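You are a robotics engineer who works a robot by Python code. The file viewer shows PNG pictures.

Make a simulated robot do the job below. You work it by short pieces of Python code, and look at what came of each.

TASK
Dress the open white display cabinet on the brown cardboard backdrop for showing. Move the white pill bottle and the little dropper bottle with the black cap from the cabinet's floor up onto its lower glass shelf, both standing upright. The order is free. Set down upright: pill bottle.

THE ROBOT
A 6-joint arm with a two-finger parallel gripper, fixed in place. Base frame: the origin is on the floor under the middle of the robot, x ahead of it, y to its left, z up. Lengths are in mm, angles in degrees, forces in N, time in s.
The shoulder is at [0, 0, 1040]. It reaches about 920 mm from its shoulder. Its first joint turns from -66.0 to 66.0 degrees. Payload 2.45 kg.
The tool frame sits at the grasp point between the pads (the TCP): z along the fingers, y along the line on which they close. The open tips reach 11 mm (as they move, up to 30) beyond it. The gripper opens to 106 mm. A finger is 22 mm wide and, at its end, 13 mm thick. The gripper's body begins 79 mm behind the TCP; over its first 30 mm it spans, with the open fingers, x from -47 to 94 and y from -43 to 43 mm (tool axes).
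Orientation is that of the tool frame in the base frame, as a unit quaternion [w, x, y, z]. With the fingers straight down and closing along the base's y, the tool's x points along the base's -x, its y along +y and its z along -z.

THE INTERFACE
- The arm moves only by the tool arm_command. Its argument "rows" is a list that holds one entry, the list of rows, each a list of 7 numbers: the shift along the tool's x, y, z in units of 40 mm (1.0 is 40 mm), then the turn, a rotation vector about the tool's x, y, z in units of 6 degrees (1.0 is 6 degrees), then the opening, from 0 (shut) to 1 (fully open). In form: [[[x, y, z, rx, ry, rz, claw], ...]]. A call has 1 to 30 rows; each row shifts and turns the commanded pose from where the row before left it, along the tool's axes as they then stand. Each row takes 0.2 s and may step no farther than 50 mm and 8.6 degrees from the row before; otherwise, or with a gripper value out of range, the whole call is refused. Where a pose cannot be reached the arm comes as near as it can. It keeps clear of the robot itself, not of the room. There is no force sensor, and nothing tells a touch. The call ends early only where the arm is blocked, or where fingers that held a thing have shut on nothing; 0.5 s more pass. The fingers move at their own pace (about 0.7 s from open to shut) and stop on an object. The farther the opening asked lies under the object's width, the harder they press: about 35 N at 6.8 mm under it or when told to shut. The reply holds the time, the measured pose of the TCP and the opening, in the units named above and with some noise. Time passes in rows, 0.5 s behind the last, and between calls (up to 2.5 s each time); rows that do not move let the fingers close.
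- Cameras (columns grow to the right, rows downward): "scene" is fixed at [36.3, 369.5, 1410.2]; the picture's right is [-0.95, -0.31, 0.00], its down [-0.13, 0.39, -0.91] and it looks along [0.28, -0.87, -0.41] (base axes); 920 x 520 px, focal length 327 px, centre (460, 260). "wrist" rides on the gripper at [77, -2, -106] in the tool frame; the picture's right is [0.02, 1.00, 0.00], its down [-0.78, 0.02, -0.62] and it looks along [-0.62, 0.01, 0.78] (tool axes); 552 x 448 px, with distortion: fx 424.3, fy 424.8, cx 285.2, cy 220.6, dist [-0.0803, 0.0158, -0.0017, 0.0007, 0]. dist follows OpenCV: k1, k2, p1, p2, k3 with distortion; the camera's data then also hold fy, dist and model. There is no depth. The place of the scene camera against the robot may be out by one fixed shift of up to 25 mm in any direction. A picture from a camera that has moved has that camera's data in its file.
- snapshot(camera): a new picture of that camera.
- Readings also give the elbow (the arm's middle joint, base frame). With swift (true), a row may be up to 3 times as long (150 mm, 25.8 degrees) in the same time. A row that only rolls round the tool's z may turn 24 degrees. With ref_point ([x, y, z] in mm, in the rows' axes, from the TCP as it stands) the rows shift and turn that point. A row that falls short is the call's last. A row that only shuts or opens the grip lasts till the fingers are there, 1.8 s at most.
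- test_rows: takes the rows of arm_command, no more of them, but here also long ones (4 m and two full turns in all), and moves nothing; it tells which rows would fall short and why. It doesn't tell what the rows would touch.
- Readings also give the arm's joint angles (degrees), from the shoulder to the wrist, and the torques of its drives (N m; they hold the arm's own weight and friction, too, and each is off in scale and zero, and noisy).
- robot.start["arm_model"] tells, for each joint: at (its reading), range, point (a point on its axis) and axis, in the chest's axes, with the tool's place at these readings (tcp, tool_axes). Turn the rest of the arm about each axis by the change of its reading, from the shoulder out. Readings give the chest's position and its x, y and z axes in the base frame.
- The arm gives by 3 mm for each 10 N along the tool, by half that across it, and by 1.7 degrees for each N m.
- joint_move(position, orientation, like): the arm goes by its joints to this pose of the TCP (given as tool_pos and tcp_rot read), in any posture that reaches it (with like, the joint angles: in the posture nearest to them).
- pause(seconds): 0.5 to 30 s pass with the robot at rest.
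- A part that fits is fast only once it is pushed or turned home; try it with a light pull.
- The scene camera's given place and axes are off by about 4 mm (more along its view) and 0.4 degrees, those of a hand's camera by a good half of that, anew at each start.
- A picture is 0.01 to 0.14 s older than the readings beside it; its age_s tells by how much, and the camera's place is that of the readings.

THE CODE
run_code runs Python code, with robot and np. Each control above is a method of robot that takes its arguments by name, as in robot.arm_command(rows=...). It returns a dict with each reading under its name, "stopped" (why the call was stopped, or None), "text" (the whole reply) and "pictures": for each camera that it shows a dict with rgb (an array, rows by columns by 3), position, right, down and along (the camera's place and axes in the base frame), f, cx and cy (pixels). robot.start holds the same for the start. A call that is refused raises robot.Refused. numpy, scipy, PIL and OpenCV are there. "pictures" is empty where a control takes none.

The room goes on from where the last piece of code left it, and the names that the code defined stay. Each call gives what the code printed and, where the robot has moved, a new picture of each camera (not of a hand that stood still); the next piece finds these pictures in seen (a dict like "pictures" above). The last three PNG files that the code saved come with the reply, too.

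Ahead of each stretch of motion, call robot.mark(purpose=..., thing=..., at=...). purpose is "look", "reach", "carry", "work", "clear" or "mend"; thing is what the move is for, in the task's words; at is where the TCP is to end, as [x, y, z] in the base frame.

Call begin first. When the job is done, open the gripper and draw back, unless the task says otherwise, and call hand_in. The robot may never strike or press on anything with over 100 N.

Request:
begin()

```text
The code runs in /workdir/runs/start0.
t: 0.0
tool_pos: [226.0, 26.0, 1229.0]
tcp_rot: [0.0, 0.0, 1.0, 0.0]
width: 106.4
joint angles: [-6.5, -24.7, 0.0, 63.0, 0.0, 90.0, 6.5]
joint torques: [-0.09, -2.76, -0.35, -7.81, 0.09, 0.04, 0.04]
elbow: [-126.7, -12.1, 1324.0]
chest position: [-0.8, 0.4, 1038.9]
chest axes: [[1.0, 0.0, 0.0], [0.0, 1.0, 0.0], [0.0, 0.0, 1.0]]
at 0 s; pictures: scene, wrist
```

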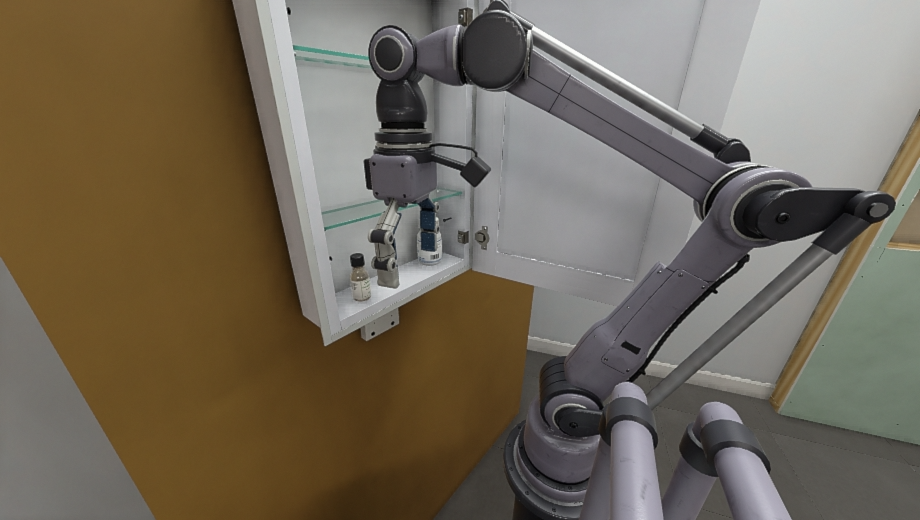

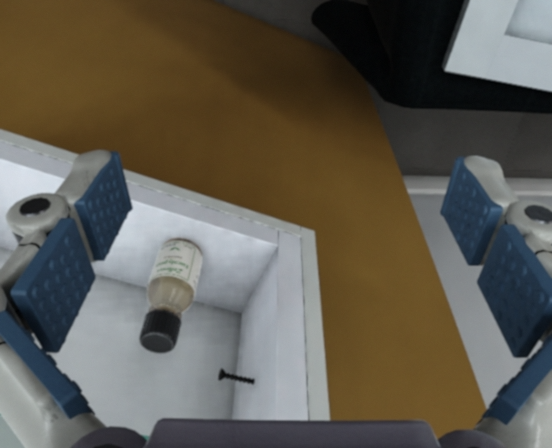

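```python
import numpy as np, cv2
from PIL import Image
s=robot.start
for k,v in s.items():
    if k not in('pictures',): print(k,v)
for c,p in s['pictures'].items():
    print(c,{k:v for k,v in p.items() if k!='rgb'})
im=Image.fromarray(s['pictures']['scene']['rgb'])
im.crop((220,0,560,360)).resize((1020,1080),Image.LANCZOS).save('a.png')
Image.fromarray(s['pictures']['wrist']['rgb']).resize((1104,896),Image.LANCZOS).save('b.png')
```

```text
stopped None
text t: 0.0
tool_pos: [226.0, 26.0, 1229.0]
tcp_rot: [0.0, 0.0, 1.0, 0.0]
width: 106.4
joint angles: [-6.5, -24.7, 0.0, 63.0, 0.0, 90.0, 6.5]
joint torques: [-0.09, -2.76, -0.35, -7.81, 0.09, 0.04, 0.04]
elbow: [-126.7, -12.1, 1324.0]
chest position: [-0.8, 0.4, 1038.9]
chest axes: [[1.0, 0.0, 0.0], [0.0, 1.0, 0.0], [0.0, 0.0, 1.0]]
t 0.0
tool_pos [226.0, 26.0, 1229.0]
tcp_rot [0.0, 0.0, 1.0, 0.0]
width 106.4
joint angles [-6.5, -24.7, 0.0, 63.0, 0.0, 90.0, 6.5]
joint torques [-0.09, -2.76, -0.35, -7.81, 0.09, 0.04, 0.04]
elbow [-126.7, -12.1, 1324.0]
chest position [-0.8, 0.4, 1038.9]
chest axes [[1.0, 0.0, 0.0], [0.0, 1.0, 0.0], [0.0, 0.0, 1.0]]
arm_model {'at': [-6.47, -24.68, 0.0, 62.96, 0.0, 90.0, 6.47], 'range': [[-64.0, 64.0], [-52.0, 84.0], [0.0, 0.0], [28.0, 167.0], [-164.0, 164.0], [-115.0, 115.0], [-172.0, 172.0]], 'point': [[0.0, 0.0, -115.0], [0.0, 0.0, 0.0], [-38.8, -4.4, 85.0], [-129.5, -14.7, 283.5], [125.4, 14.2, 414.4], [224.8, 25.5, 414.4], [224.8, 25.5, 350.4]], 'axis': [[0.0, 0.0, -1.0], [0.0, 0.0, 0.0], [0.0, 0.0, 0.0], [0.0, 0.0, 0.0], [0.9936, 0.1127, 0.0], [-0.1127, 0.9936, -0.0001], [0.0, -0.0001, -1.0]], 'slides': [False, False, False, False, False, False, False], 'tcp': [224.8, 25.5, 188.4], 'tool_axes': [[-1.0, -0.0001, 0.0], [0.0, 1.0, -0.0001], [0.0, -0.0001, -1.0]]}
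scene {'position': array([  36.3,  369.5, 1410.2]), 'right': array([-0.95  , -0.3122,  0.    ]), 'down': array([-0.1277,  0.3887, -0.9125]), 'along': array([ 0.2848, -0.8669, -0.4091]), 'f': 327.4, 'cx': 460.0, 'cy': 260.0, 'age_s': 0.088}
wrist {'position': array([ 148.1,   24.9, 1332.5]), 'right': array([-0.021 ,  0.9998,  0.0016]), 'down': array([0.7841, 0.0154, 0.6205]), 'along': array([ 0.6203,  0.0142, -0.7842]), 'f': 424.3, 'cx': 285.2, 'cy': 220.6, 'fy': 424.8, 'dist': array([-0.0803,  0.0158, -0.0017,  0.0007,  0.    ]), 'model': 'radial', 'age_s': 0.086}
at 0 s; pictures: a.png, b.png
```

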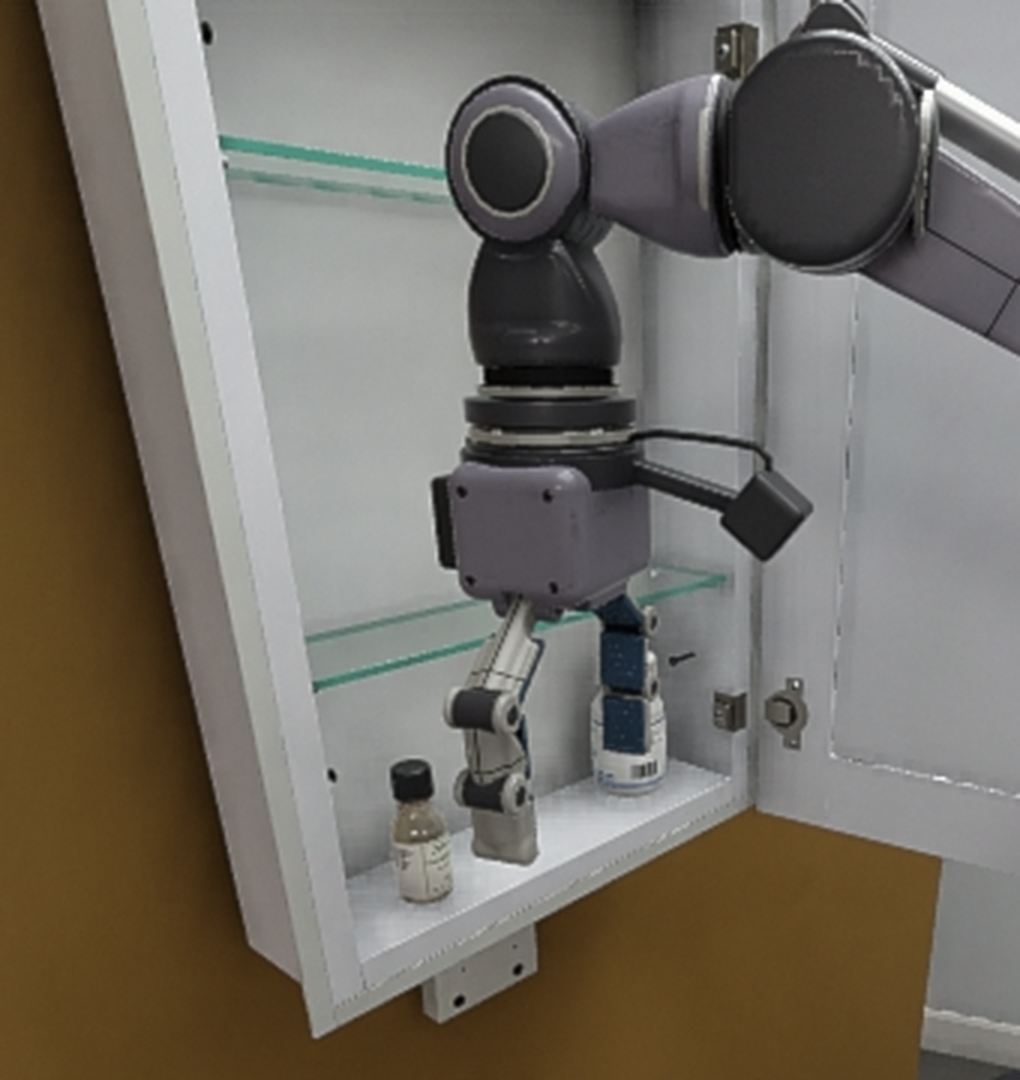

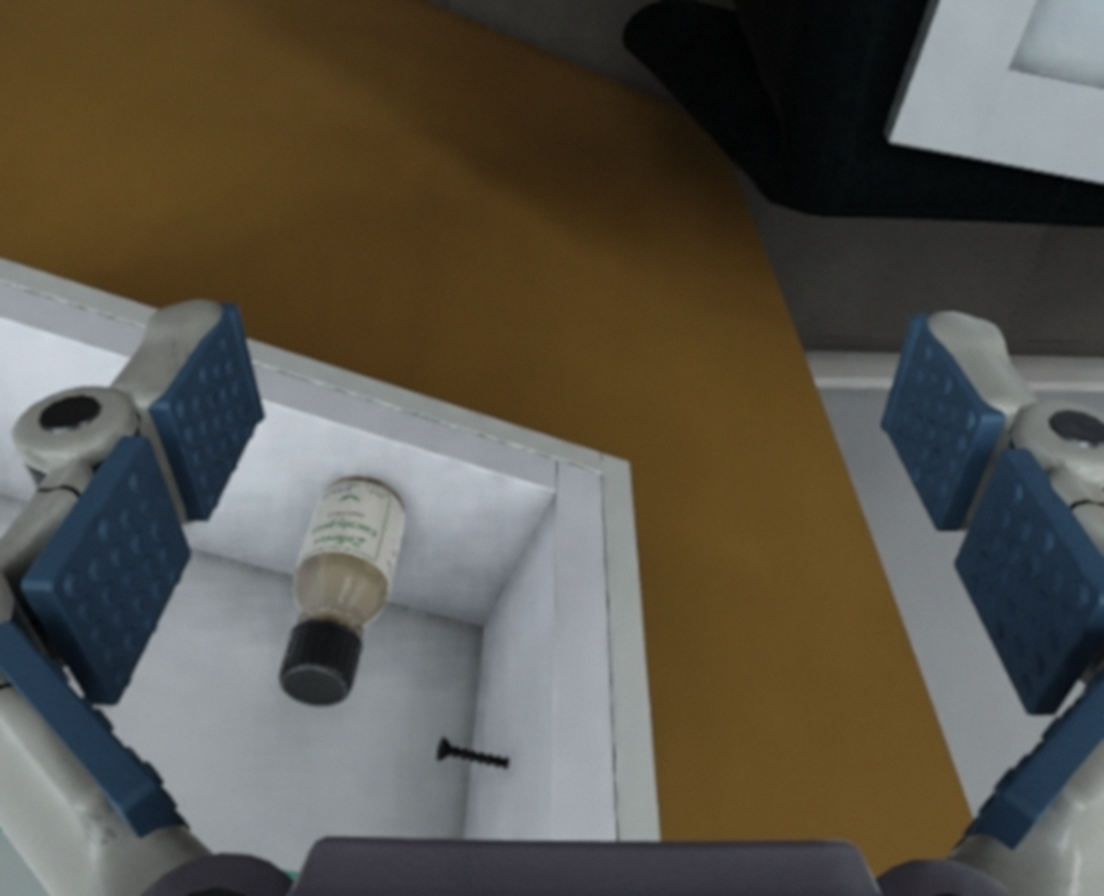

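```python
from scipy.spatial.transform import Rotation as R
def ray(p,u,v):
    if 'dist' in p:
        K=np.array([[p['f'],0,p['cx']],[0,p['fy'],p['cy']],[0,0,1]])
        x,y=cv2.undistortPoints(np.array([[[u,v]]],float),K,np.array(p['dist']))[0,0]
    else:
        x=(u-p['cx'])/p['f'];y=(v-p['cy'])/p['f']
    d=x*np.array(p['right'])+y*np.array(p['down'])+np.array(p['along'])
    return np.array(p['position'],float),d/np.linalg.norm(d)
def proj(p,X):
    X=np.atleast_2d(X)-np.array(p['position'])
    c=np.stack([X@np.array(p['right']),X@np.array(p['down']),X@np.array(p['along'])],1)
    if 'dist' in p:
        K=np.array([[p['f'],0,p['cx']],[0,p['fy'],p['cy']],[0,0,1]])
        return cv2.projectPoints(c,np.zeros(3),np.zeros(3),K,np.array(p['dist']))[0][:,0]
    return np.stack([p['cx']+p['f']*c[:,0]/c[:,2],p['cy']+p['f']*c[:,1]/c[:,2]],1)
def tri(*rs):
    A=np.zeros((3,3));b=np.zeros(3)
    for o,d in rs:
        M=np.eye(3)-np.outer(d,d);A+=M;b+=M@o
    X=np.linalg.solve(A,b)
    return X.round(1),[round(float(np.linalg.norm(np.cross(X-o,d))),1) for o,d in rs]
def onz(r,z):
    o,d=r;return o+d*(z-o[2])/d[2]
S0=s['pictures']['scene'];W0=s['pictures']['wrist']
def crop(p,box,k,name,grid=None):
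    from PIL import ImageDraw
    im=Image.fromarray(p['rgb']).crop(box).resize(((box[2]-box[0])*k,(box[3]-box[1])*k),Image.BICUBIC)
    if grid:
        d=ImageDraw.Draw(im)
        for u in range((box[0]//grid+1)*grid,box[2],grid):
            x=(u-box[0]+.5)*k;d.line([(x,0),(x,8)],fill=(255,0,0));d.text((x+2,8),str(u),fill=(255,0,0))
            for v in range((box[1]//grid+1)*grid,box[3],grid):
                y=(v-box[1]+.5)*k;d.ellipse([x-1,y-1,x+1,y+1],fill=(255,0,0))
        for v in range((box[1]//grid+1)*grid,box[3],grid):
            y=(v-box[1]+.5)*k;d.text((2,y-5),str(v),fill=(255,0,0))
    im.save(name)
for n,a,b in [('corner',(324.5,345.5),(315,231)),('cap',(356.5,255.5),(157,342)),('inner corner',(340,321),(277,246)),('screw head',(330.5,258),(221,374.5))]:
    print(n,tri(ray(S0,*a),ray(W0,*b)))
crop(S0,(295,180,415,360),7,'a.png',10)
crop(S0,(390,170,510,300),8,'b.png',10)
```

```text
corner (array([ 355.4,   52.5, 1086.4]), [2.4, 2.4])
cap (array([ 345.6,  -40.9, 1197. ]), [3.5, 3.5])
inner corner (array([ 344.6,   23.8, 1114.9]), [1.6, 1.6])
screw head (array([ 368.1,   -7. , 1203. ]), [4.0, 4.0])
at 0 s; pictures: a.png, b.png
```

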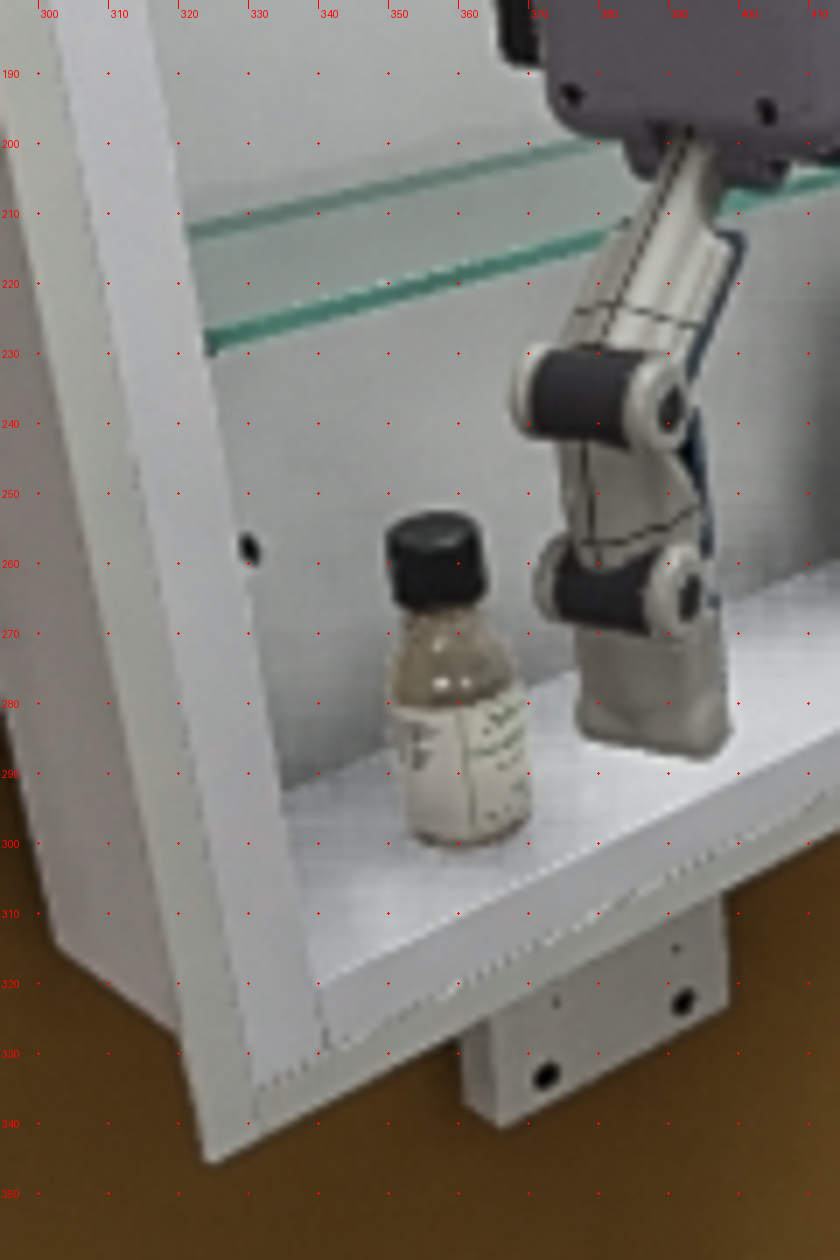

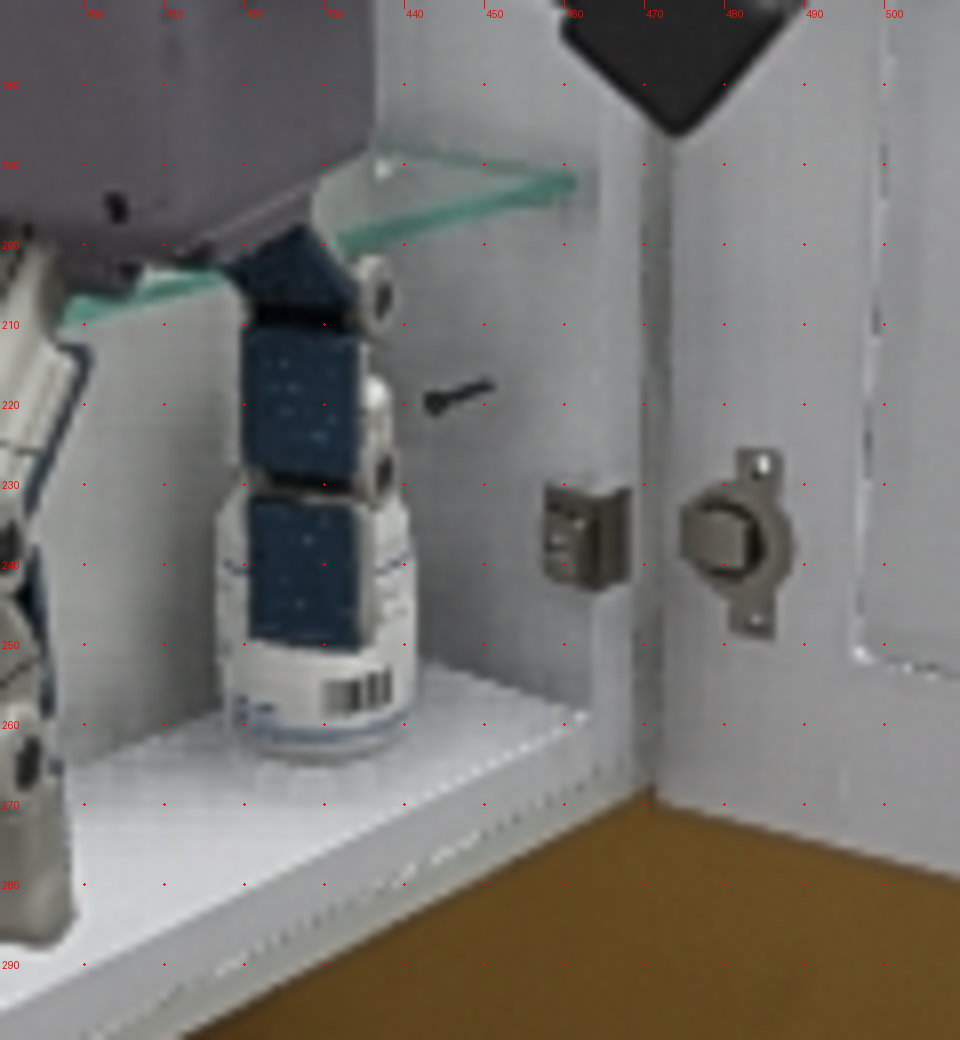

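```python
print(proj(S0,[[237,-27,1218],[215,-27,1218],[237,92,1218],[215,92,1218],[215,79,1218],[148.1,24.9,1332.5],[224,26,1453.3],[-130.3,-14.3,1322.4]]).round(1))
zf=1115
for n,uv in [('L',(340,320.5)),('m',(400,290)),('R',(463,258.5)),('Rback',(443,252)),('back1',(335,292.5)),('back2',(400,264.5)),('pill front',(430,264.5)),('drop front',(361,300.5))]:
    print(n,onz(ray(S0,*uv),zf).round(1))
for n,uv in [('L',(277,246)),('m',(140,201)),('m2',(0,158)),('Lback',(241,313)),('back',(100,277))]:
    print(n,onz(ray(W0,*uv),zf).round(1))
print(onz(ray(S0,471,268),1086),onz(ray(S0,640,305),1086), onz(ray(W0,444,70),1086))
crop(S0,(340,0,520,220),5,'a.png',10)
crop(W0,(120,200,340,440),5,'b.png',10)
```

```text
[[414.3 257. ]
 [428.2 258.9]
 [369.5 296.4]
 [386.5 299.5]
 [392.1 294. ]
 [461.2 190.1]
 [390.2  66.8]
 [743.5 211.3]]
L [ 347.7   21.7 1115. ]
m [ 304.2  -94.3 1115. ]
R [ 238.  -265.9 1115. ]
Rback [ 293.7 -287.  1115. ]
back1 [ 411.3  -49.4 1115. ]
back2 [ 356.4 -193.6 1115. ]
pill front [ 295.4 -213.7 1115. ]
drop front [ 350.9  -40.2 1115. ]
L [ 342.5   23.7 1115. ]
m [ 306.2  -63.9 1115. ]
m2 [ 275.6 -144.9 1115. ]
Lback [ 414.4   -4.3 1115. ]
back [ 376.5 -108.  1115. ]
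[ 223.99881298 -282.73096746 1086.        ] [-118.39360846 -227.99906031 1086.        ] [ 228.65014696  120.30015438 1086.        ]
at 0 s; pictures: a.png, b.png
```

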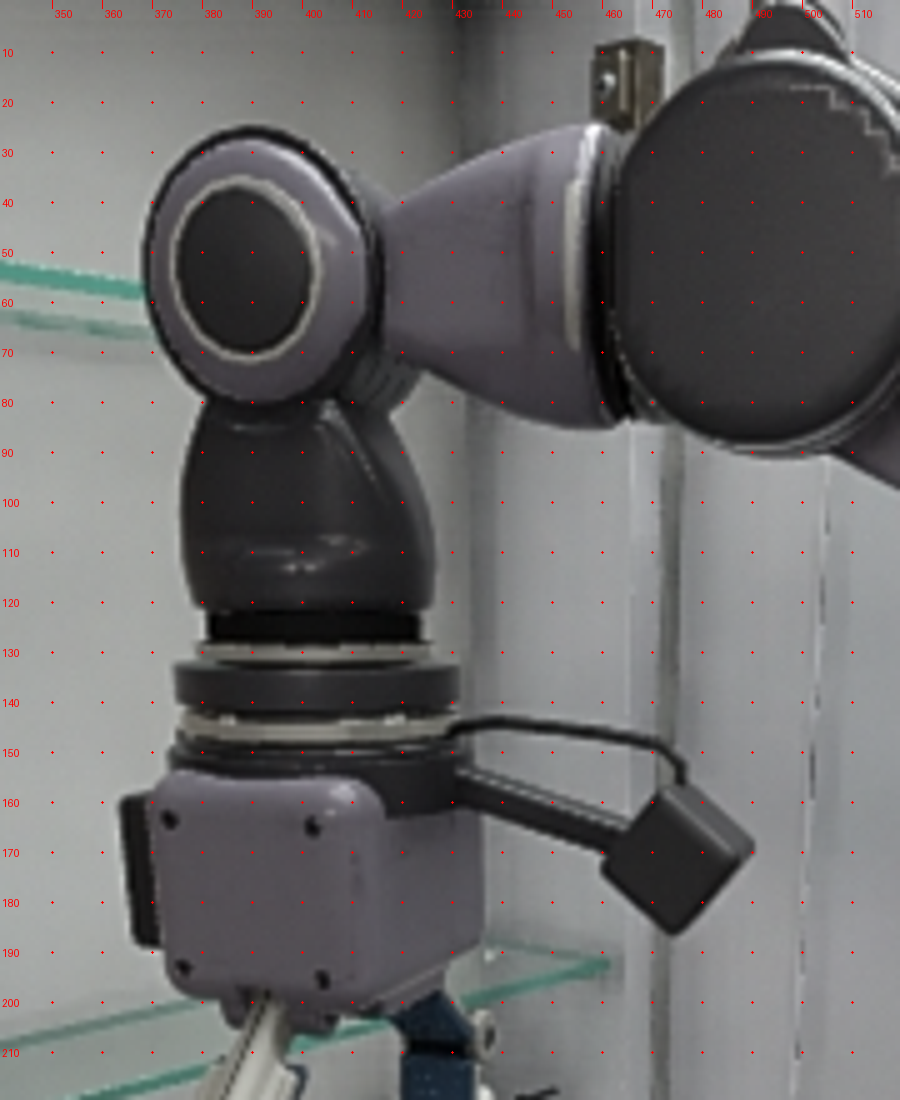

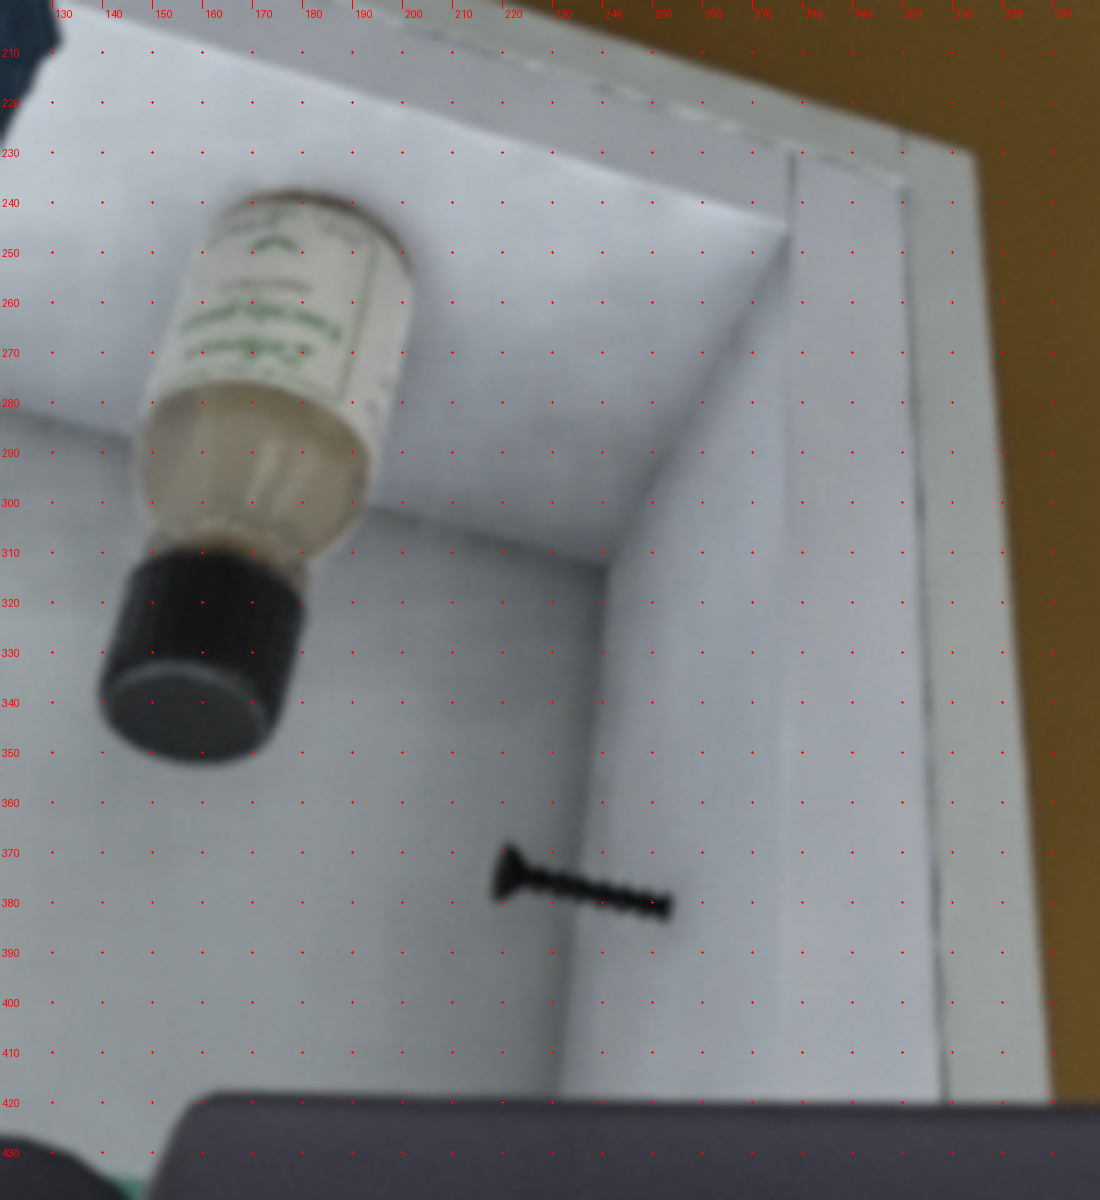

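```python
from scipy.optimize import least_squares
def sh(p,d):
    q=dict(p);q['position']=np.array(p['position'])+d;return q
known=[([237,-27.2,1218],(420.5,250)),([215,-27.2,1218],(434.5,251)),([237,92,1218],(378,285)),([215,92,1218],(396,288))]
pairs=[((324.3,345.7),(314.5,230.5)),((356.5,255.7),(157,342)),((339.5,320.5),(277,246)),((330.3,258),(221,374.5))]
def res(d):
    q=sh(S0,d);r=[]
    for X,uv in known: r+=list(proj(q,X)[0]-uv)
    for a,b in pairs:
        o1,d1=ray(q,*a);o2,d2=ray(W0,*b);n=np.cross(d1,d2);n/=np.linalg.norm(n);r.append((o1-o2)@n)
    r+=list(d/15)
    return r
f=least_squares(res,np.zeros(3));dS=f.x;print(dS,f.fun.round(1), dS@S0['along'])
S=sh(S0,dS)
for a,b in pairs: print(tri(ray(S,*a),ray(W0,*b)))
zf=tri(ray(S,*pairs[2][0]),ray(W0,*pairs[2][1]))[0][2]
for n,uv in [('L',(339.5,320.5)),('m',(400,290)),('R',(463,258.5)),('Rback',(443,252)),('back1',(335,292.5)),('back2',(400,264.5)),('pill front',(430,264.5)),('drop front',(361,300.5))]:
    print(n,onz(ray(S,*uv),zf).round(1))
for n,uv in [('L',(277,246)),('m',(140,203)),('m2',(0,158)),('Lback',(241,313)),('back',(120,281))]:
    print(n,onz(ray(W0,*uv),zf).round(1))
```

```text
[  6.84866473   6.69544069 -13.05283175] [-0.4 -2.4 -0.4 -1.6 -1.3 -0.3 -2.2 -0.4  2.8  0.2  1.4  0.7  0.5  0.4
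 -0.9] 1.4861356490761446
(array([ 368.9,   53.9, 1067.9]), [1.4, 1.4])
(array([ 365.2,  -48.3, 1179.1]), [0.1, 0.1])
(array([ 359.2,   23.6, 1097.3]), [0.7, 0.7])
(array([ 385.7,   -9.9, 1187.9]), [0.3, 0.3])
L [ 360.2   23.2 1097.3]
m [ 315.3  -94.9 1097.3]
R [ 248.  -269.2 1097.3]
Rback [ 304.6 -290.6 1097.3]
back1 [ 424.1  -49.3 1097.3]
back2 [ 368.2 -195.8 1097.3]
pill front [ 306.3 -216.2 1097.3]
drop front [ 362.7  -39.9 1097.3]
L [ 358.3   23.6 1097.3]
m [ 320.7  -71.5 1097.3]
m2 [ 286.  -158.7 1097.3]
Lback [ 436.1   -6.7 1097.3]
back [ 399.2 -103.3 1097.3]
at 0 s; pictures: none, as the robot has not moved
```

```python
crop(S0,(480,140,920,520),3,'a.png',20)
yaw=np.radians(-21.4)
nC=np.array([np.cos(yaw),np.sin(yaw),0]);lC=np.array([-np.sin(yaw),np.cos(yaw),0]);OC=np.array([359,23.5,0])
def toC(X): X=np.array(X)-OC; return np.array([X@nC,-X@lC,X[...,2]]).T   # depth, to the right, z
def frC(d,w,z): return OC+d*nC-w*lC+np.array([0,0,z])
def ond(r,dep):
    o,d=r;t=(dep-(o-OC)@nC)/(d@nC);return o+t*d
def onw(r,w):
    o,d=r;t=(-w-(o-OC)@lC)/(d@lC);return o+t*d
for dep in (0,10,20,30):
    print(dep,[toC(ond(ray(S,*uv),dep)).round(0) for uv in [(324,227),(375,213.3),(461,191),(294,45),(368,56)]])
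for dep in (70,80):
    print(dep,[toC(ond(ray(S,*uv),dep)).round(0) for uv in [(322,212),(375,200),(297,57),(368,65)]])
print('right wall',[toC(onw(ray(S,*uv),313)).round(0) for uv in [(461.5,191),(451,217.5),(458,230),(463,243),(443,252)]])
print('drop',toC([365.2,-48.3,1179]),'pill front',toC([306.3,-216.2,1097]))
print(toC([0,0,0]))
```

```text
0 [array([0.000e+00, 1.000e+00, 1.253e+03]), array([   0.,   88., 1253.]), array([   0.,  301., 1253.]), array([   0.,    4., 1467.]), array([   0.,  104., 1467.])]
10 [array([  10.,    6., 1249.]), array([  10.,   95., 1250.]), array([  10.,  314., 1249.]), array([  10.,    9., 1469.]), array([  10.,  112., 1469.])]
20 [array([  20.,   11., 1246.]), array([  20.,  102., 1246.]), array([  20.,  326., 1246.]), array([  20.,   14., 1471.]), array([  20.,  119., 1471.])]
30 [array([  30.,   16., 1242.]), array([  30.,  109., 1243.]), array([  30.,  338., 1242.]), array([  30.,   19., 1472.]), array([  30.,  127., 1472.])]
70 [array([  70.,   38., 1254.]), array([  70.,  141., 1253.]), array([  70.,   41., 1466.]), array([  70.,  155., 1467.])]
80 [array([  80.,   43., 1251.]), array([  80.,  148., 1251.]), array([  80.,   46., 1467.]), array([  80.,  162., 1468.])]
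right wall [array([   8.,  313., 1250.]), array([  38.,  313., 1187.]), array([  18.,  313., 1162.]), array([   4.,  313., 1135.]), array([  65.,  313., 1097.])]
drop [  31.97069917   64.58757152 1179.        ] pill front [  38.39432371  242.4030856  1097.        ]
[-325.67443346  152.87057725    0.        ]
at 0 s; pictures: a.png
```

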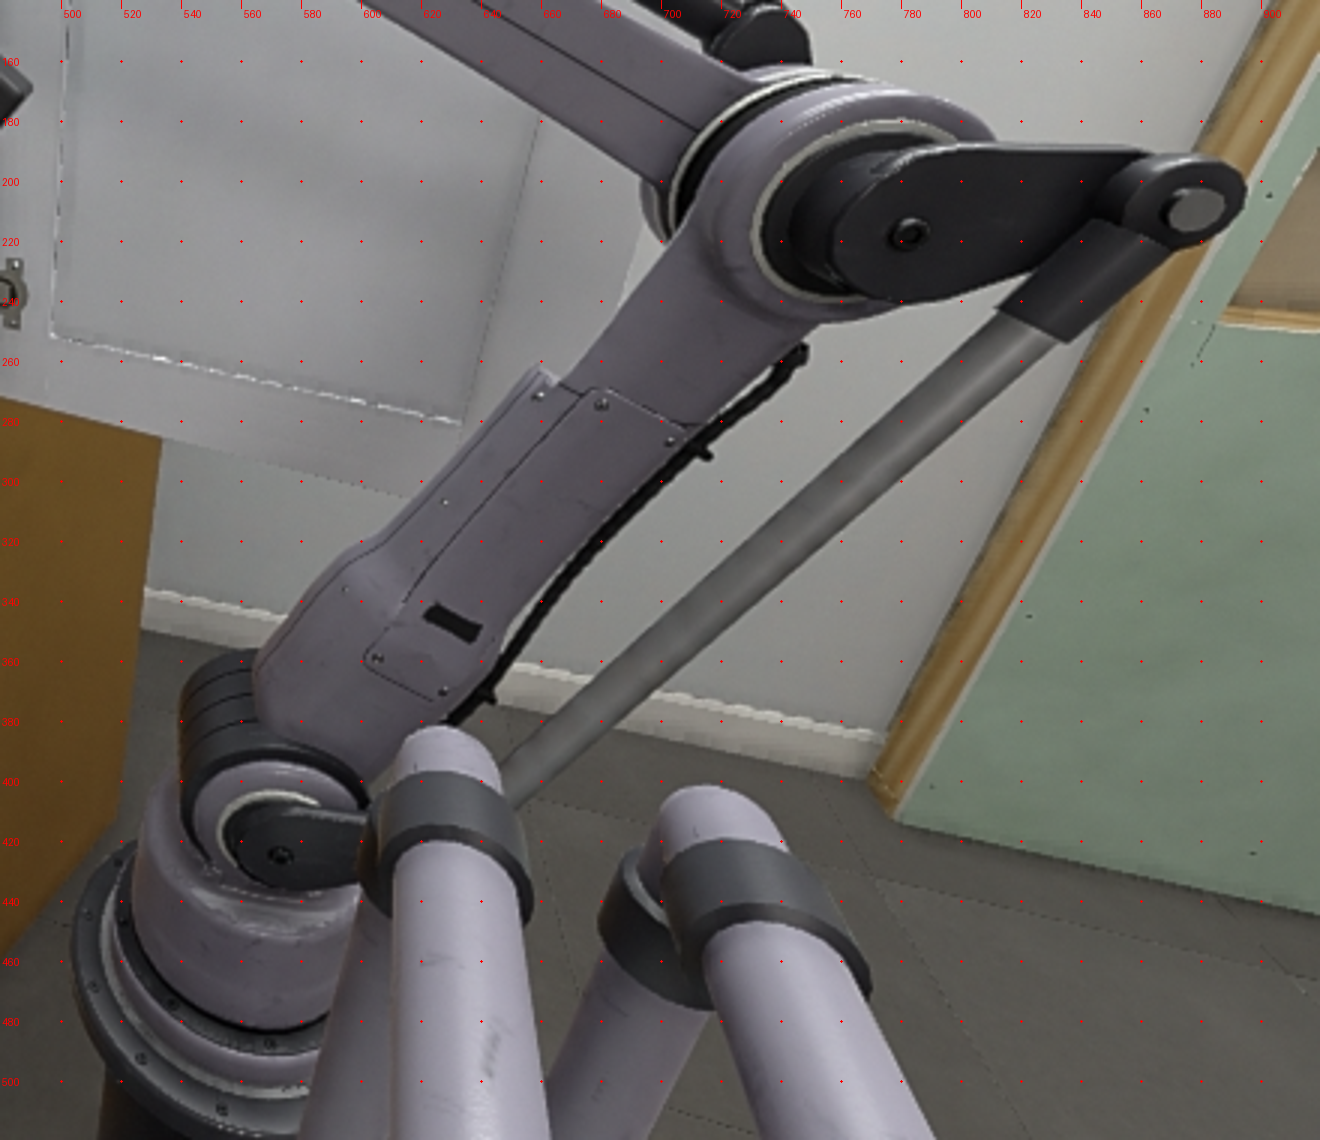

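```python
from scipy.interpolate import CubicSpline, PchipInterpolator
def ori(yaw_deg,pitch_deg):
    # yaw in base frame, pitch down from level; camera below the fingers
    y=np.radians(yaw_deg);p=np.radians(pitch_deg)
    z=np.array([np.cos(y)*np.cos(p),np.sin(y)*np.cos(p),-np.sin(p)]);yy=np.array([-np.sin(y),np.cos(y),0])
    return np.stack([np.cross(yy,z),yy,z],1)
def ik(P,M):
    wc=np.array(P)-226*M[:,2]-np.array([0,0,1040])
    j1=-np.degrees(np.arctan2(wc[1],wc[0]));r=np.hypot(wc[0],wc[1])-100;z=wc[2];D=np.hypot(r,z)
    el=np.degrees(np.arccos((312**2+288**2-D*D)/(2*312*288)))
    j2=np.degrees(np.arctan2(r,z)-np.arccos((312**2+D*D-288**2)/(2*312*D)))
    zz=R.from_euler('z',j1,degrees=True).apply(M[:,2])
    return np.round([j1,j2,el,np.degrees(np.arctan2(zz[1],-zz[2])),np.degrees(np.arccos(zz[0]))],1)
cmd={'P':np.array([224.8,25.5,1228.4]),'M':ori(0,90),'q':np.array([224.8,25.5,1228.4,0,90,106.])}
def mkrows(Q):
    P=cmd['P'].copy();M=cmd['M'].copy();rows=[]
    for q in Q:
        M2=ori(q[3],q[4]);d=M.T@(q[:3]-P);rv=R.from_matrix(M.T@M2).as_rotvec(degrees=True)
        assert np.linalg.norm(d)<49.5 and np.linalg.norm(rv)<8.5,(d,rv)
        rows.append([*map(float,d/40),*map(float,rv/6),float(np.clip(q[5]/106,0,1))]);P=np.array(q[:3]);M=M2
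    return rows
def path(wps,n,ts=None):
    W=np.array([cmd['q']]+[np.array(w,float) for w in wps])
    if ts is None:
        ds=np.linalg.norm(np.diff(W[:,:5],axis=0)*[1,1,1,2,2],axis=1);ts=np.r_[0,np.cumsum(ds)]/ds.sum()
    t=np.arange(1,n+1)/n;u=0.35*t+0.65*(3*t*t-2*t**3)
    return PchipInterpolator(ts,W)(u)
def show(Q):
    for q in Q: print(toC(q[:3]).round(0),q[3:].round(1),ik(q[:3],ori(q[3],q[4])))
def go(Q):
    r=robot.arm_command(rows=[mkrows(Q)]);q=np.array(Q[-1])
    cmd.update(P=q[:3].copy(),M=ori(q[3],q[4]),q=q)
    w=r['tcp_rot'];Mm=R.from_quat([w[1],w[2],w[3],w[0]]).as_matrix()
    print(r['text']);print('stopped',r['stopped'],'err',(np.array(r['tool_pos'])-q[:3]).round(1),R.from_matrix(Mm@cmd['M'].T).as_rotvec(degrees=True).round(2))
    return r
Y0=-21.4
Q=path([[*frC(-42,70,1170),Y0+5,40,62]],10)
show(Q);print(robot.test_rows(rows=[mkrows(Q)])['text'])
for d,w,z,y,p in [(20,66,1135,5,40),(-35,72,1148,5,40),(-35,85,1300,3,40),(33,100,1288,0,40),(40,258,1138,-12,40),(-42,240,1150,-12,40),(-42,240,1170,-12,40),(-42,220,1305,-8,40),(33,210,1290,-5,40)]:
    print((d,w,z,y,p),ik(frC(d,w,z),ori(Y0+y,p)))
```

```text
[-121.   48. 1225.] [ -0.9  87.3 103.7] [ -6.  -26.1  90.9  -0.3  87.4]
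[-114.   50. 1220.] [-2.3 83.1 99.9] [ -5.4 -28.4  88.5  -0.9  83.2]
[-105.   53. 1214.] [-4.  77.7 95.2] [ -4.8 -31.5  85.1  -1.9  77.9]
[ -95.   56. 1207.] [-6.  71.6 89.8] [ -4.4 -35.   80.9  -3.5  71.9]
[ -84.   59. 1199.] [-8.2 65.  84. ] [ -4.6 -38.9  76.   -5.9  65.7]
[ -73.   62. 1192.] [-10.4  58.4  78.2] [ -5.3 -42.6  70.8  -9.4  59.7]
[ -63.   64. 1184.] [-12.4  52.3  72.8] [ -6.4 -46.   65.7 -14.   54.6]
[ -54.   67. 1178.] [-14.1  46.9  68.1] [ -7.8 -48.8  61.  -19.3  50.7]
[ -46.   69. 1173.] [-15.5  42.7  64.3] [ -9.1 -50.8  57.2 -24.3  48. ]
[ -42.   70. 1170.] [-16.4  40.   62. ] [-10.  -51.9  54.8 -27.9  46.7]
every row is in reach
(20, 66, 1135, 5, 40) [ -1.1 -40.   50.3 -19.7  43.1]
(-35, 72, 1148, 5, 40) [ -7.7 -52.1  50.3 -25.9  45.6]
(-35, 85, 1300, 3, 40) [ -5.1 -40.4  85.2 -25.4  45.4]
(33, 100, 1288, 0, 40) [  5.5 -31.9  84.6 -18.1  42.5]
(40, 258, 1138, -12, 40) [ 40.8 -35.1  52.5   8.7  40.6]
(-42, 240, 1150, -12, 40) [ 45.5 -54.3  50.4  14.   41.5]
(-42, 240, 1170, -12, 40) [ 45.5 -53.   54.7  14.   41.5]
(-42, 220, 1305, -8, 40) [ 42.4 -41.6  86.3  15.   41.7]
(33, 210, 1290, -5, 40) [ 34.1 -32.1  85.    9.1  40.6]
at 0 s; pictures: scene, wrist
```

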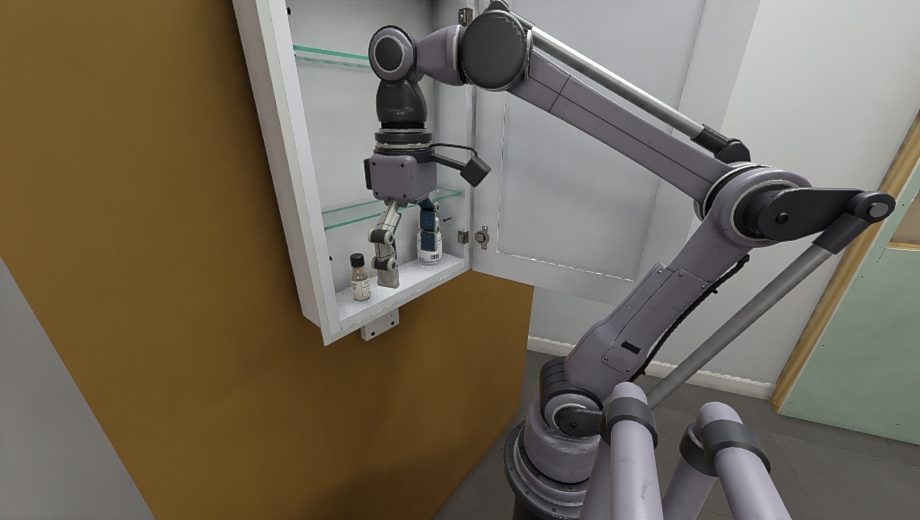

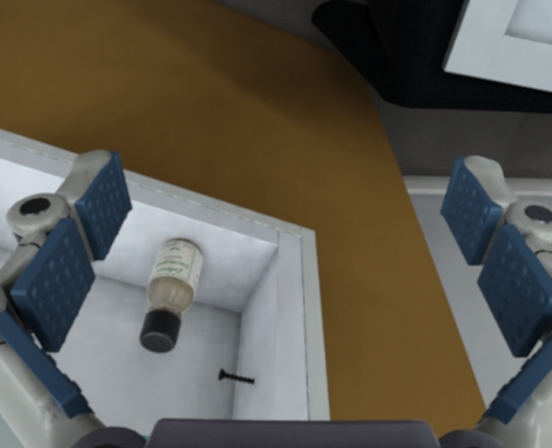

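```python
Q=path([[*frC(-40,68,1175),Y0+2,43,62]],10)
print(ik(Q[-1][:3],ori(*Q[-1][3:5])))
robot.mark(purpose="reach",thing="dropper bottle",at=[float(v) for v in frC(20,65,1136)])
r=go(Q)
```

```text
[-11.9 -48.1  58.2 -29.1  51.3]
t: 2.7
tool_pos: [297.7, -26.5, 1175.8]
tcp_rot: [0.394, 0.155, 0.903, -0.067]
width: 61.1
joint angles: [-11.6, -48.2, 0.0, 73.7, -28.9, 51.0, 41.5]
joint torques: [-0.15, 0.02, -0.33, -9.52, -0.57, -0.77, 0.09]
elbow: [-228.5, -46.7, 1250.6]
joints allow a turn about the tool's z of: [130.0, -210.0]
chest position: [-0.8, 0.4, 1038.9]
chest axes: [[1.0, 0.0, 0.0], [0.0, 1.0, 0.0], [0.0, 0.0, 1.0]]
stopped None err [ 0.8 -1.3  0.8] [ 0.02 -0.15 -0.05]
at 3 s; pictures: scene, wrist
```

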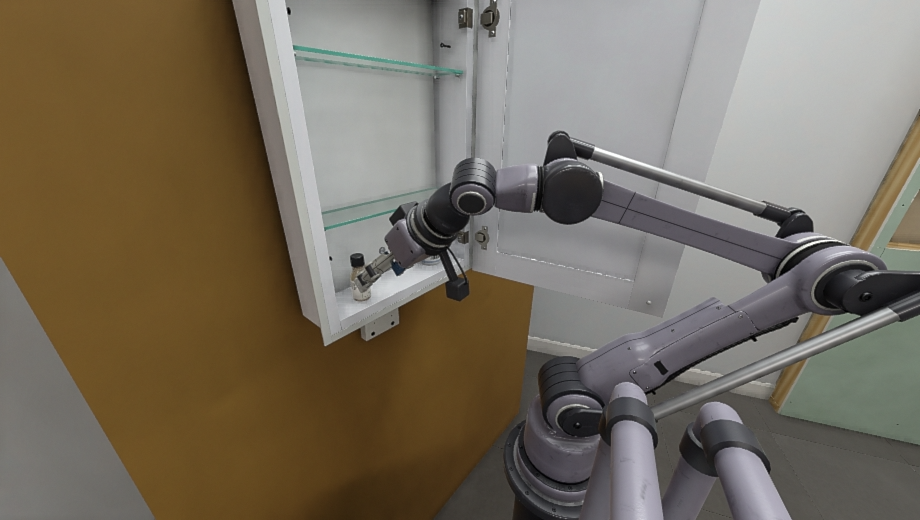

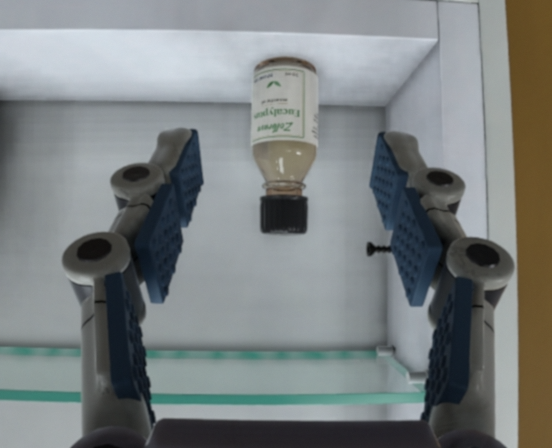

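```python
W1=seen['wrist'];S1=sh(seen['scene'],dS)
print({k:v for k,v in W1.items() if k!='rgb'})
crop(W1,(150,20,460,270),4,'a.png',10)
crop(W1,(250,300,500,448),5,'b.png',10)
crop(S1,(310,170,490,320),6,'c.png',10)
```

```text
{'position': array([ 173.9,   15.3, 1189.9]), 'right': array([ 0.3176,  0.9481, -0.0129]), 'down': array([ 0.0761, -0.012 ,  0.9971]), 'along': array([ 0.9452, -0.3177, -0.0759]), 'f': 424.3, 'cx': 285.2, 'cy': 220.6, 'fy': 424.8, 'dist': array([-0.0803,  0.0158, -0.0017,  0.0007,  0.    ]), 'model': 'radial', 'age_s': 0.098}
at 3 s; pictures: a.png, b.png, c.png
```

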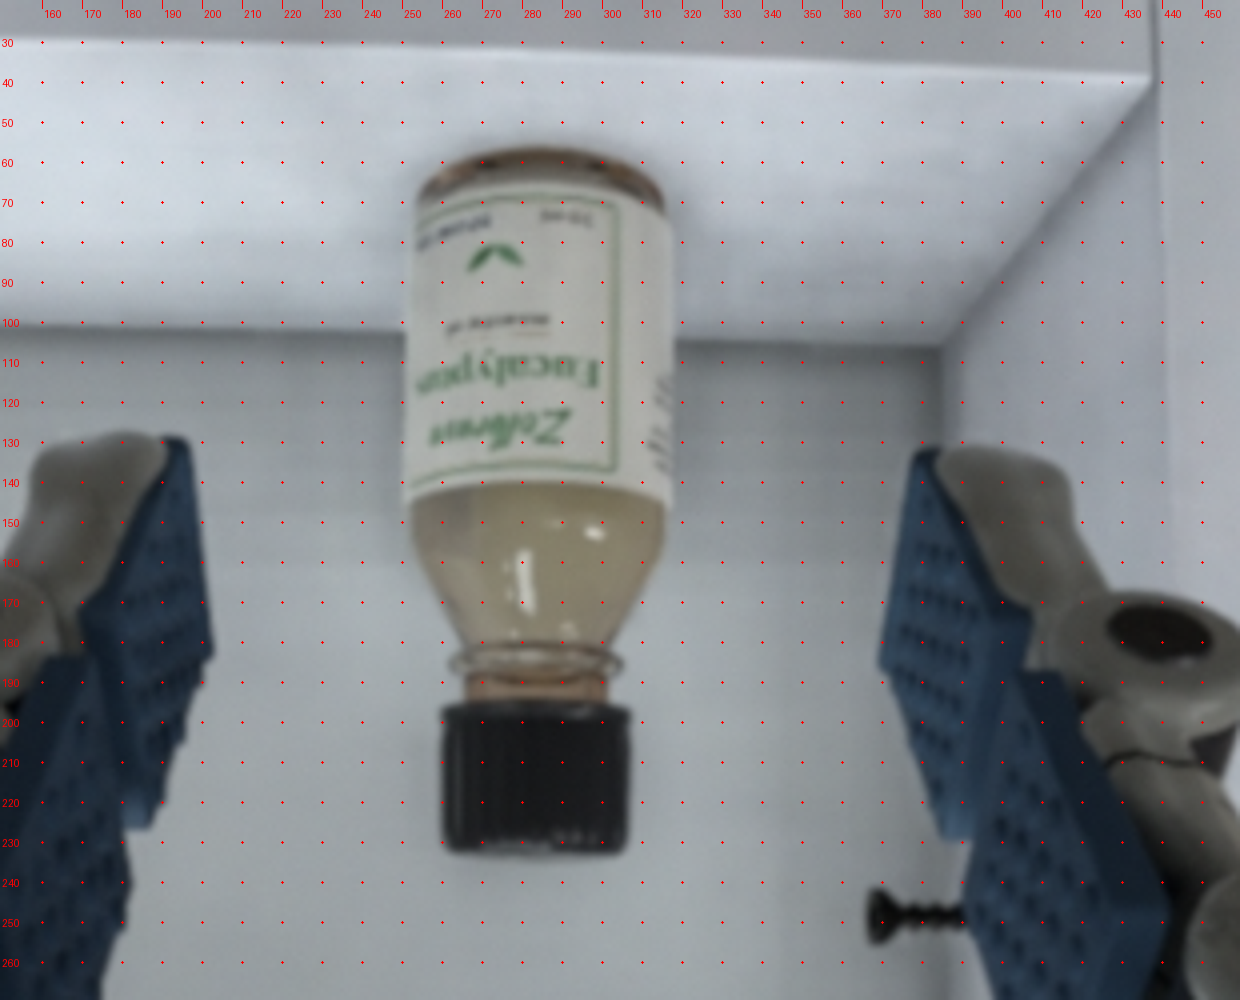

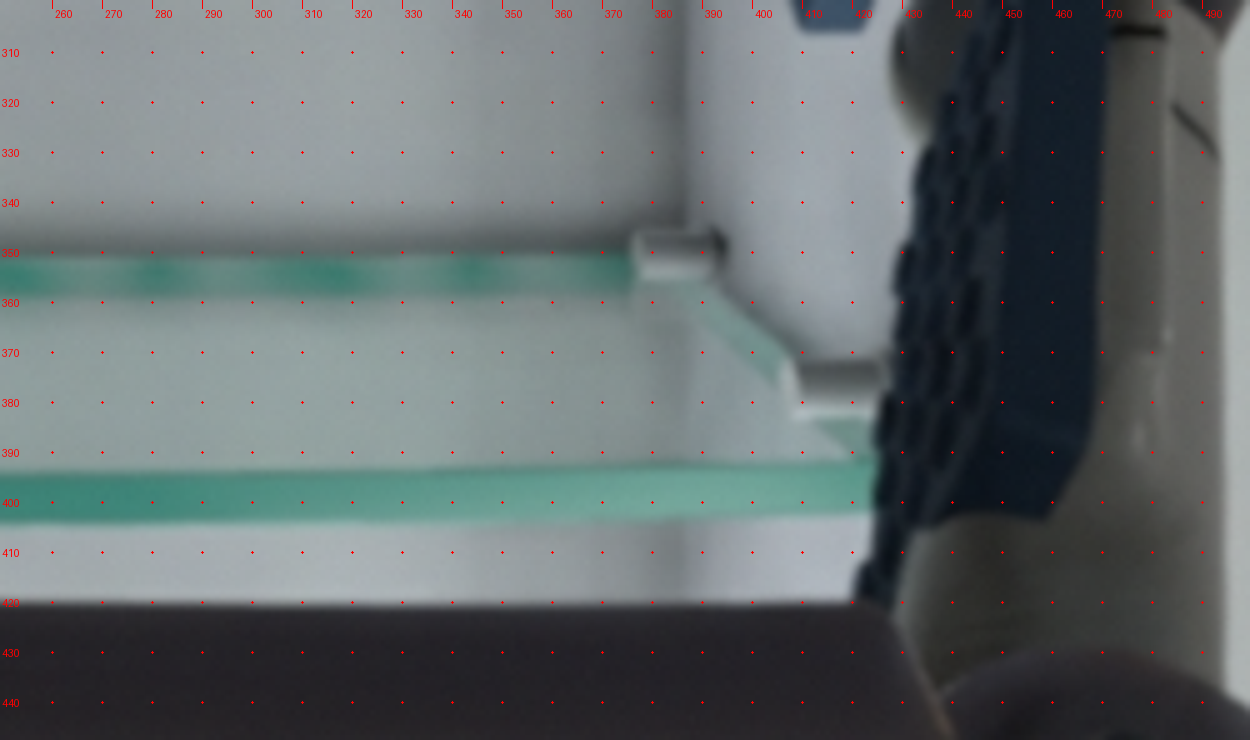

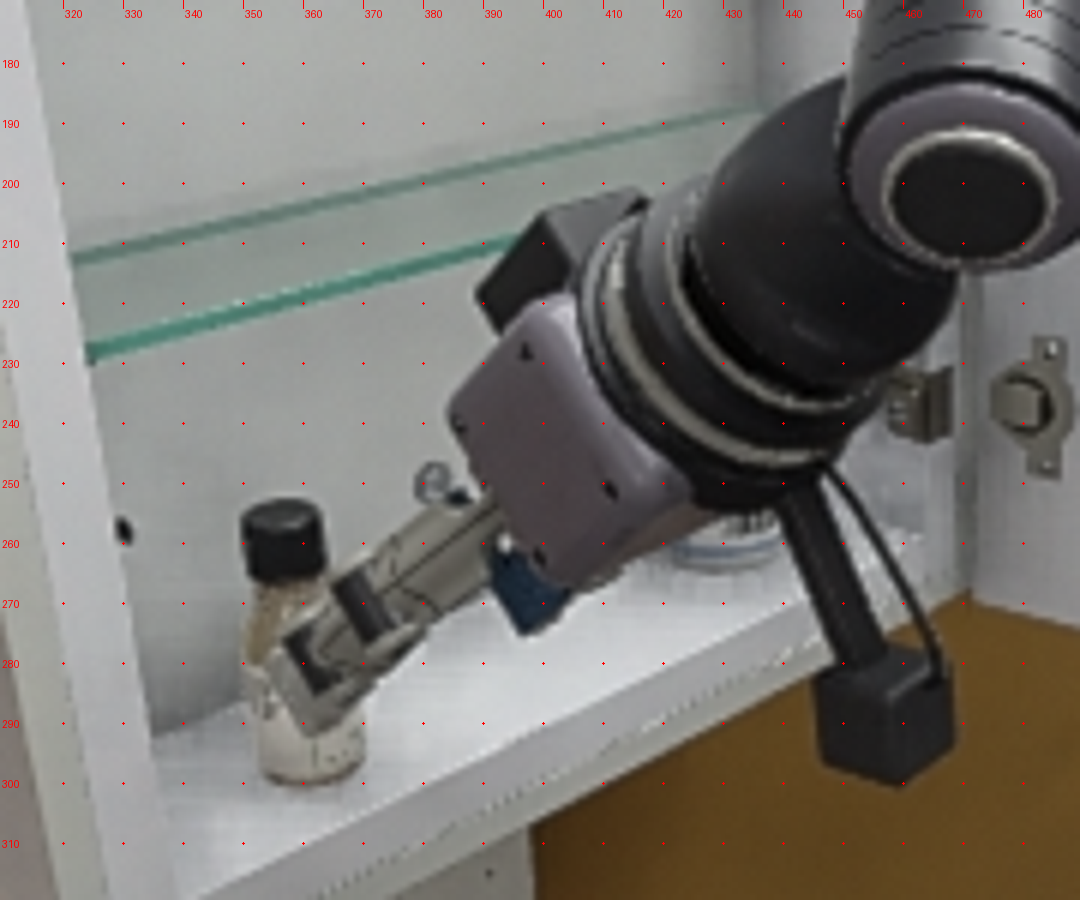

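```python
for n,a,b,c in [('cap',(157,342),(283.5,233),(356.5,255.7)),('inner',(277,246),(437.5,38.5),(339.5,320.5)),('screw',(220.5,374.5),(368,248),(330.3,258)),('back',(241,313),(385,106),None)]:
    X,e=tri(ray(W0,*a),ray(W1,*b));print(n,toC(X).round(1),e)
    if c: X,e=tri(ray(W0,*a),ray(W1,*b),ray(S,*c));print('  3:',toC(X).round(1),e)
for uv in [(160,29),(300,33.5),(437.5,38.5),(160,100.5),(385,106),(284,56.5)]: print('floor',toC(onz(ray(W1,*uv),1097)).round(1))
for dep in (5,10,15): print(dep,[toC(ond(ray(W1,*uv),dep)).round(1) for uv in [(260,404),(260,394),(410,402)]], toC(ond(ray(S,350,220.5),dep)).round(1))
for dep in (75,80,85): print(dep,[toC(ond(ray(W1,*uv),dep)).round(1) for uv in [(260,359),(260,350)]], toC(ond(ray(S,350,205.3),dep)).round(1))
print('bottle',[toC(ond(ray(W1,*uv),32)).round(1) for uv in [(250.3,140),(318,140),(251,100),(318.3,100),(284,148),(284,195)]])
# pads in tool frame
w=r['tcp_rot'];Mm=R.from_quat([w[1],w[2],w[3],w[0]]).as_matrix();Pm=np.array(r['tool_pos'])
def tl(uv,y):
    o,d=ray(W1,*uv);o=Mm.T@(o-Pm);d=Mm.T@d;return (o+d*(y-o[1])/d[1]).round(1)
print(Mm.T@(W1['position']-Pm))
for a,b in [((378,132),(196.5,129.5)),((369,185),(202.5,183)),((399,172),(177,170)),((385,228),(187,226))]:
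    print(tl(a,30.7),tl(b,-30.7))
print('knuckle',ray(W1,514,262))
```

```text
cap [  29.5   65.4 1180.6] [0.7, 0.7]
  3: [  31.6   65.  1179.7] [0.6, 1.3, 0.8]
inner [2.0000e-01 9.0000e-01 1.0967e+03] [0.9, 0.9]
  3: [1.3000e+00 3.0000e-01 1.0963e+03] [1.2, 0.9, 0.8]
screw [  38.4   22.6 1187. ] [1.1, 1.1]
  3: [  39.1   22.4 1187. ] [1.2, 1.1, 0.4]
back [  81.4    1.2 1098.7] [0.7, 0.7]
floor [   1.4  120.6 1097. ]
floor [   1.8   61.5 1097. ]
floor [3.000e-01 1.900e+00 1.097e+03]
floor [  87.9  141.3 1097. ]
floor [8.630e+01 5.000e-01 1.097e+03]
floor [  23.8   67.3 1097. ]
5 [array([   5. ,   75.9, 1251.2]), array([   5. ,   75.9, 1247.2]), array([   5. ,   13.8, 1251.2])] [   5.    45.5 1250.4]
10 [array([  10. ,   75.9, 1253. ]), array([  10. ,   75.9, 1248.8]), array([  10. ,   12.1, 1252.9])] [  10.    48.5 1248.7]
15 [array([  15. ,   75.9, 1254.7]), array([  15. ,   76. , 1250.5]), array([  15. ,   10.3, 1254.7])] [  15.    51.6 1247. ]
75 [array([  75. ,   76.5, 1250.3]), array([  75. ,   76.5, 1245.2])] [  75.    92.  1252.6]
80 [array([  80. ,   76.5, 1251.6]), array([  80. ,   76.6, 1246.4])] [  80.    95.  1251.2]
85 [array([  85. ,   76.5, 1252.8]), array([  85. ,   76.6, 1247.5])] [  85.    98.1 1249.7]
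bottle [array([  32. ,   82.6, 1135.9]), array([  32. ,   49.8, 1135. ]), array([  32. ,   82.7, 1115.9]), array([  32. ,   49.7, 1114.9]), array([  32. ,   66.3, 1139.4]), array([  32. ,   66. , 1162.3])]
[  78.54520892   -1.79586752 -105.35613421]
[14.9 30.7 22.5] [ 11.9 -30.7  28.1]
[-6.2 30.7 22.6] [-10.  -30.7  27.9]
[18.1 30.7 -7.4] [ 15.1 -30.7  -3.5]
[-3.  30.7 -5.7] [ -6.3 -30.7  -2.2]
knuckle (array([ 173.9,   15.3, 1189.9]), array([0.9838832 , 0.17819536, 0.01484141]))
at 3 s; pictures: none, as the robot has not moved
```

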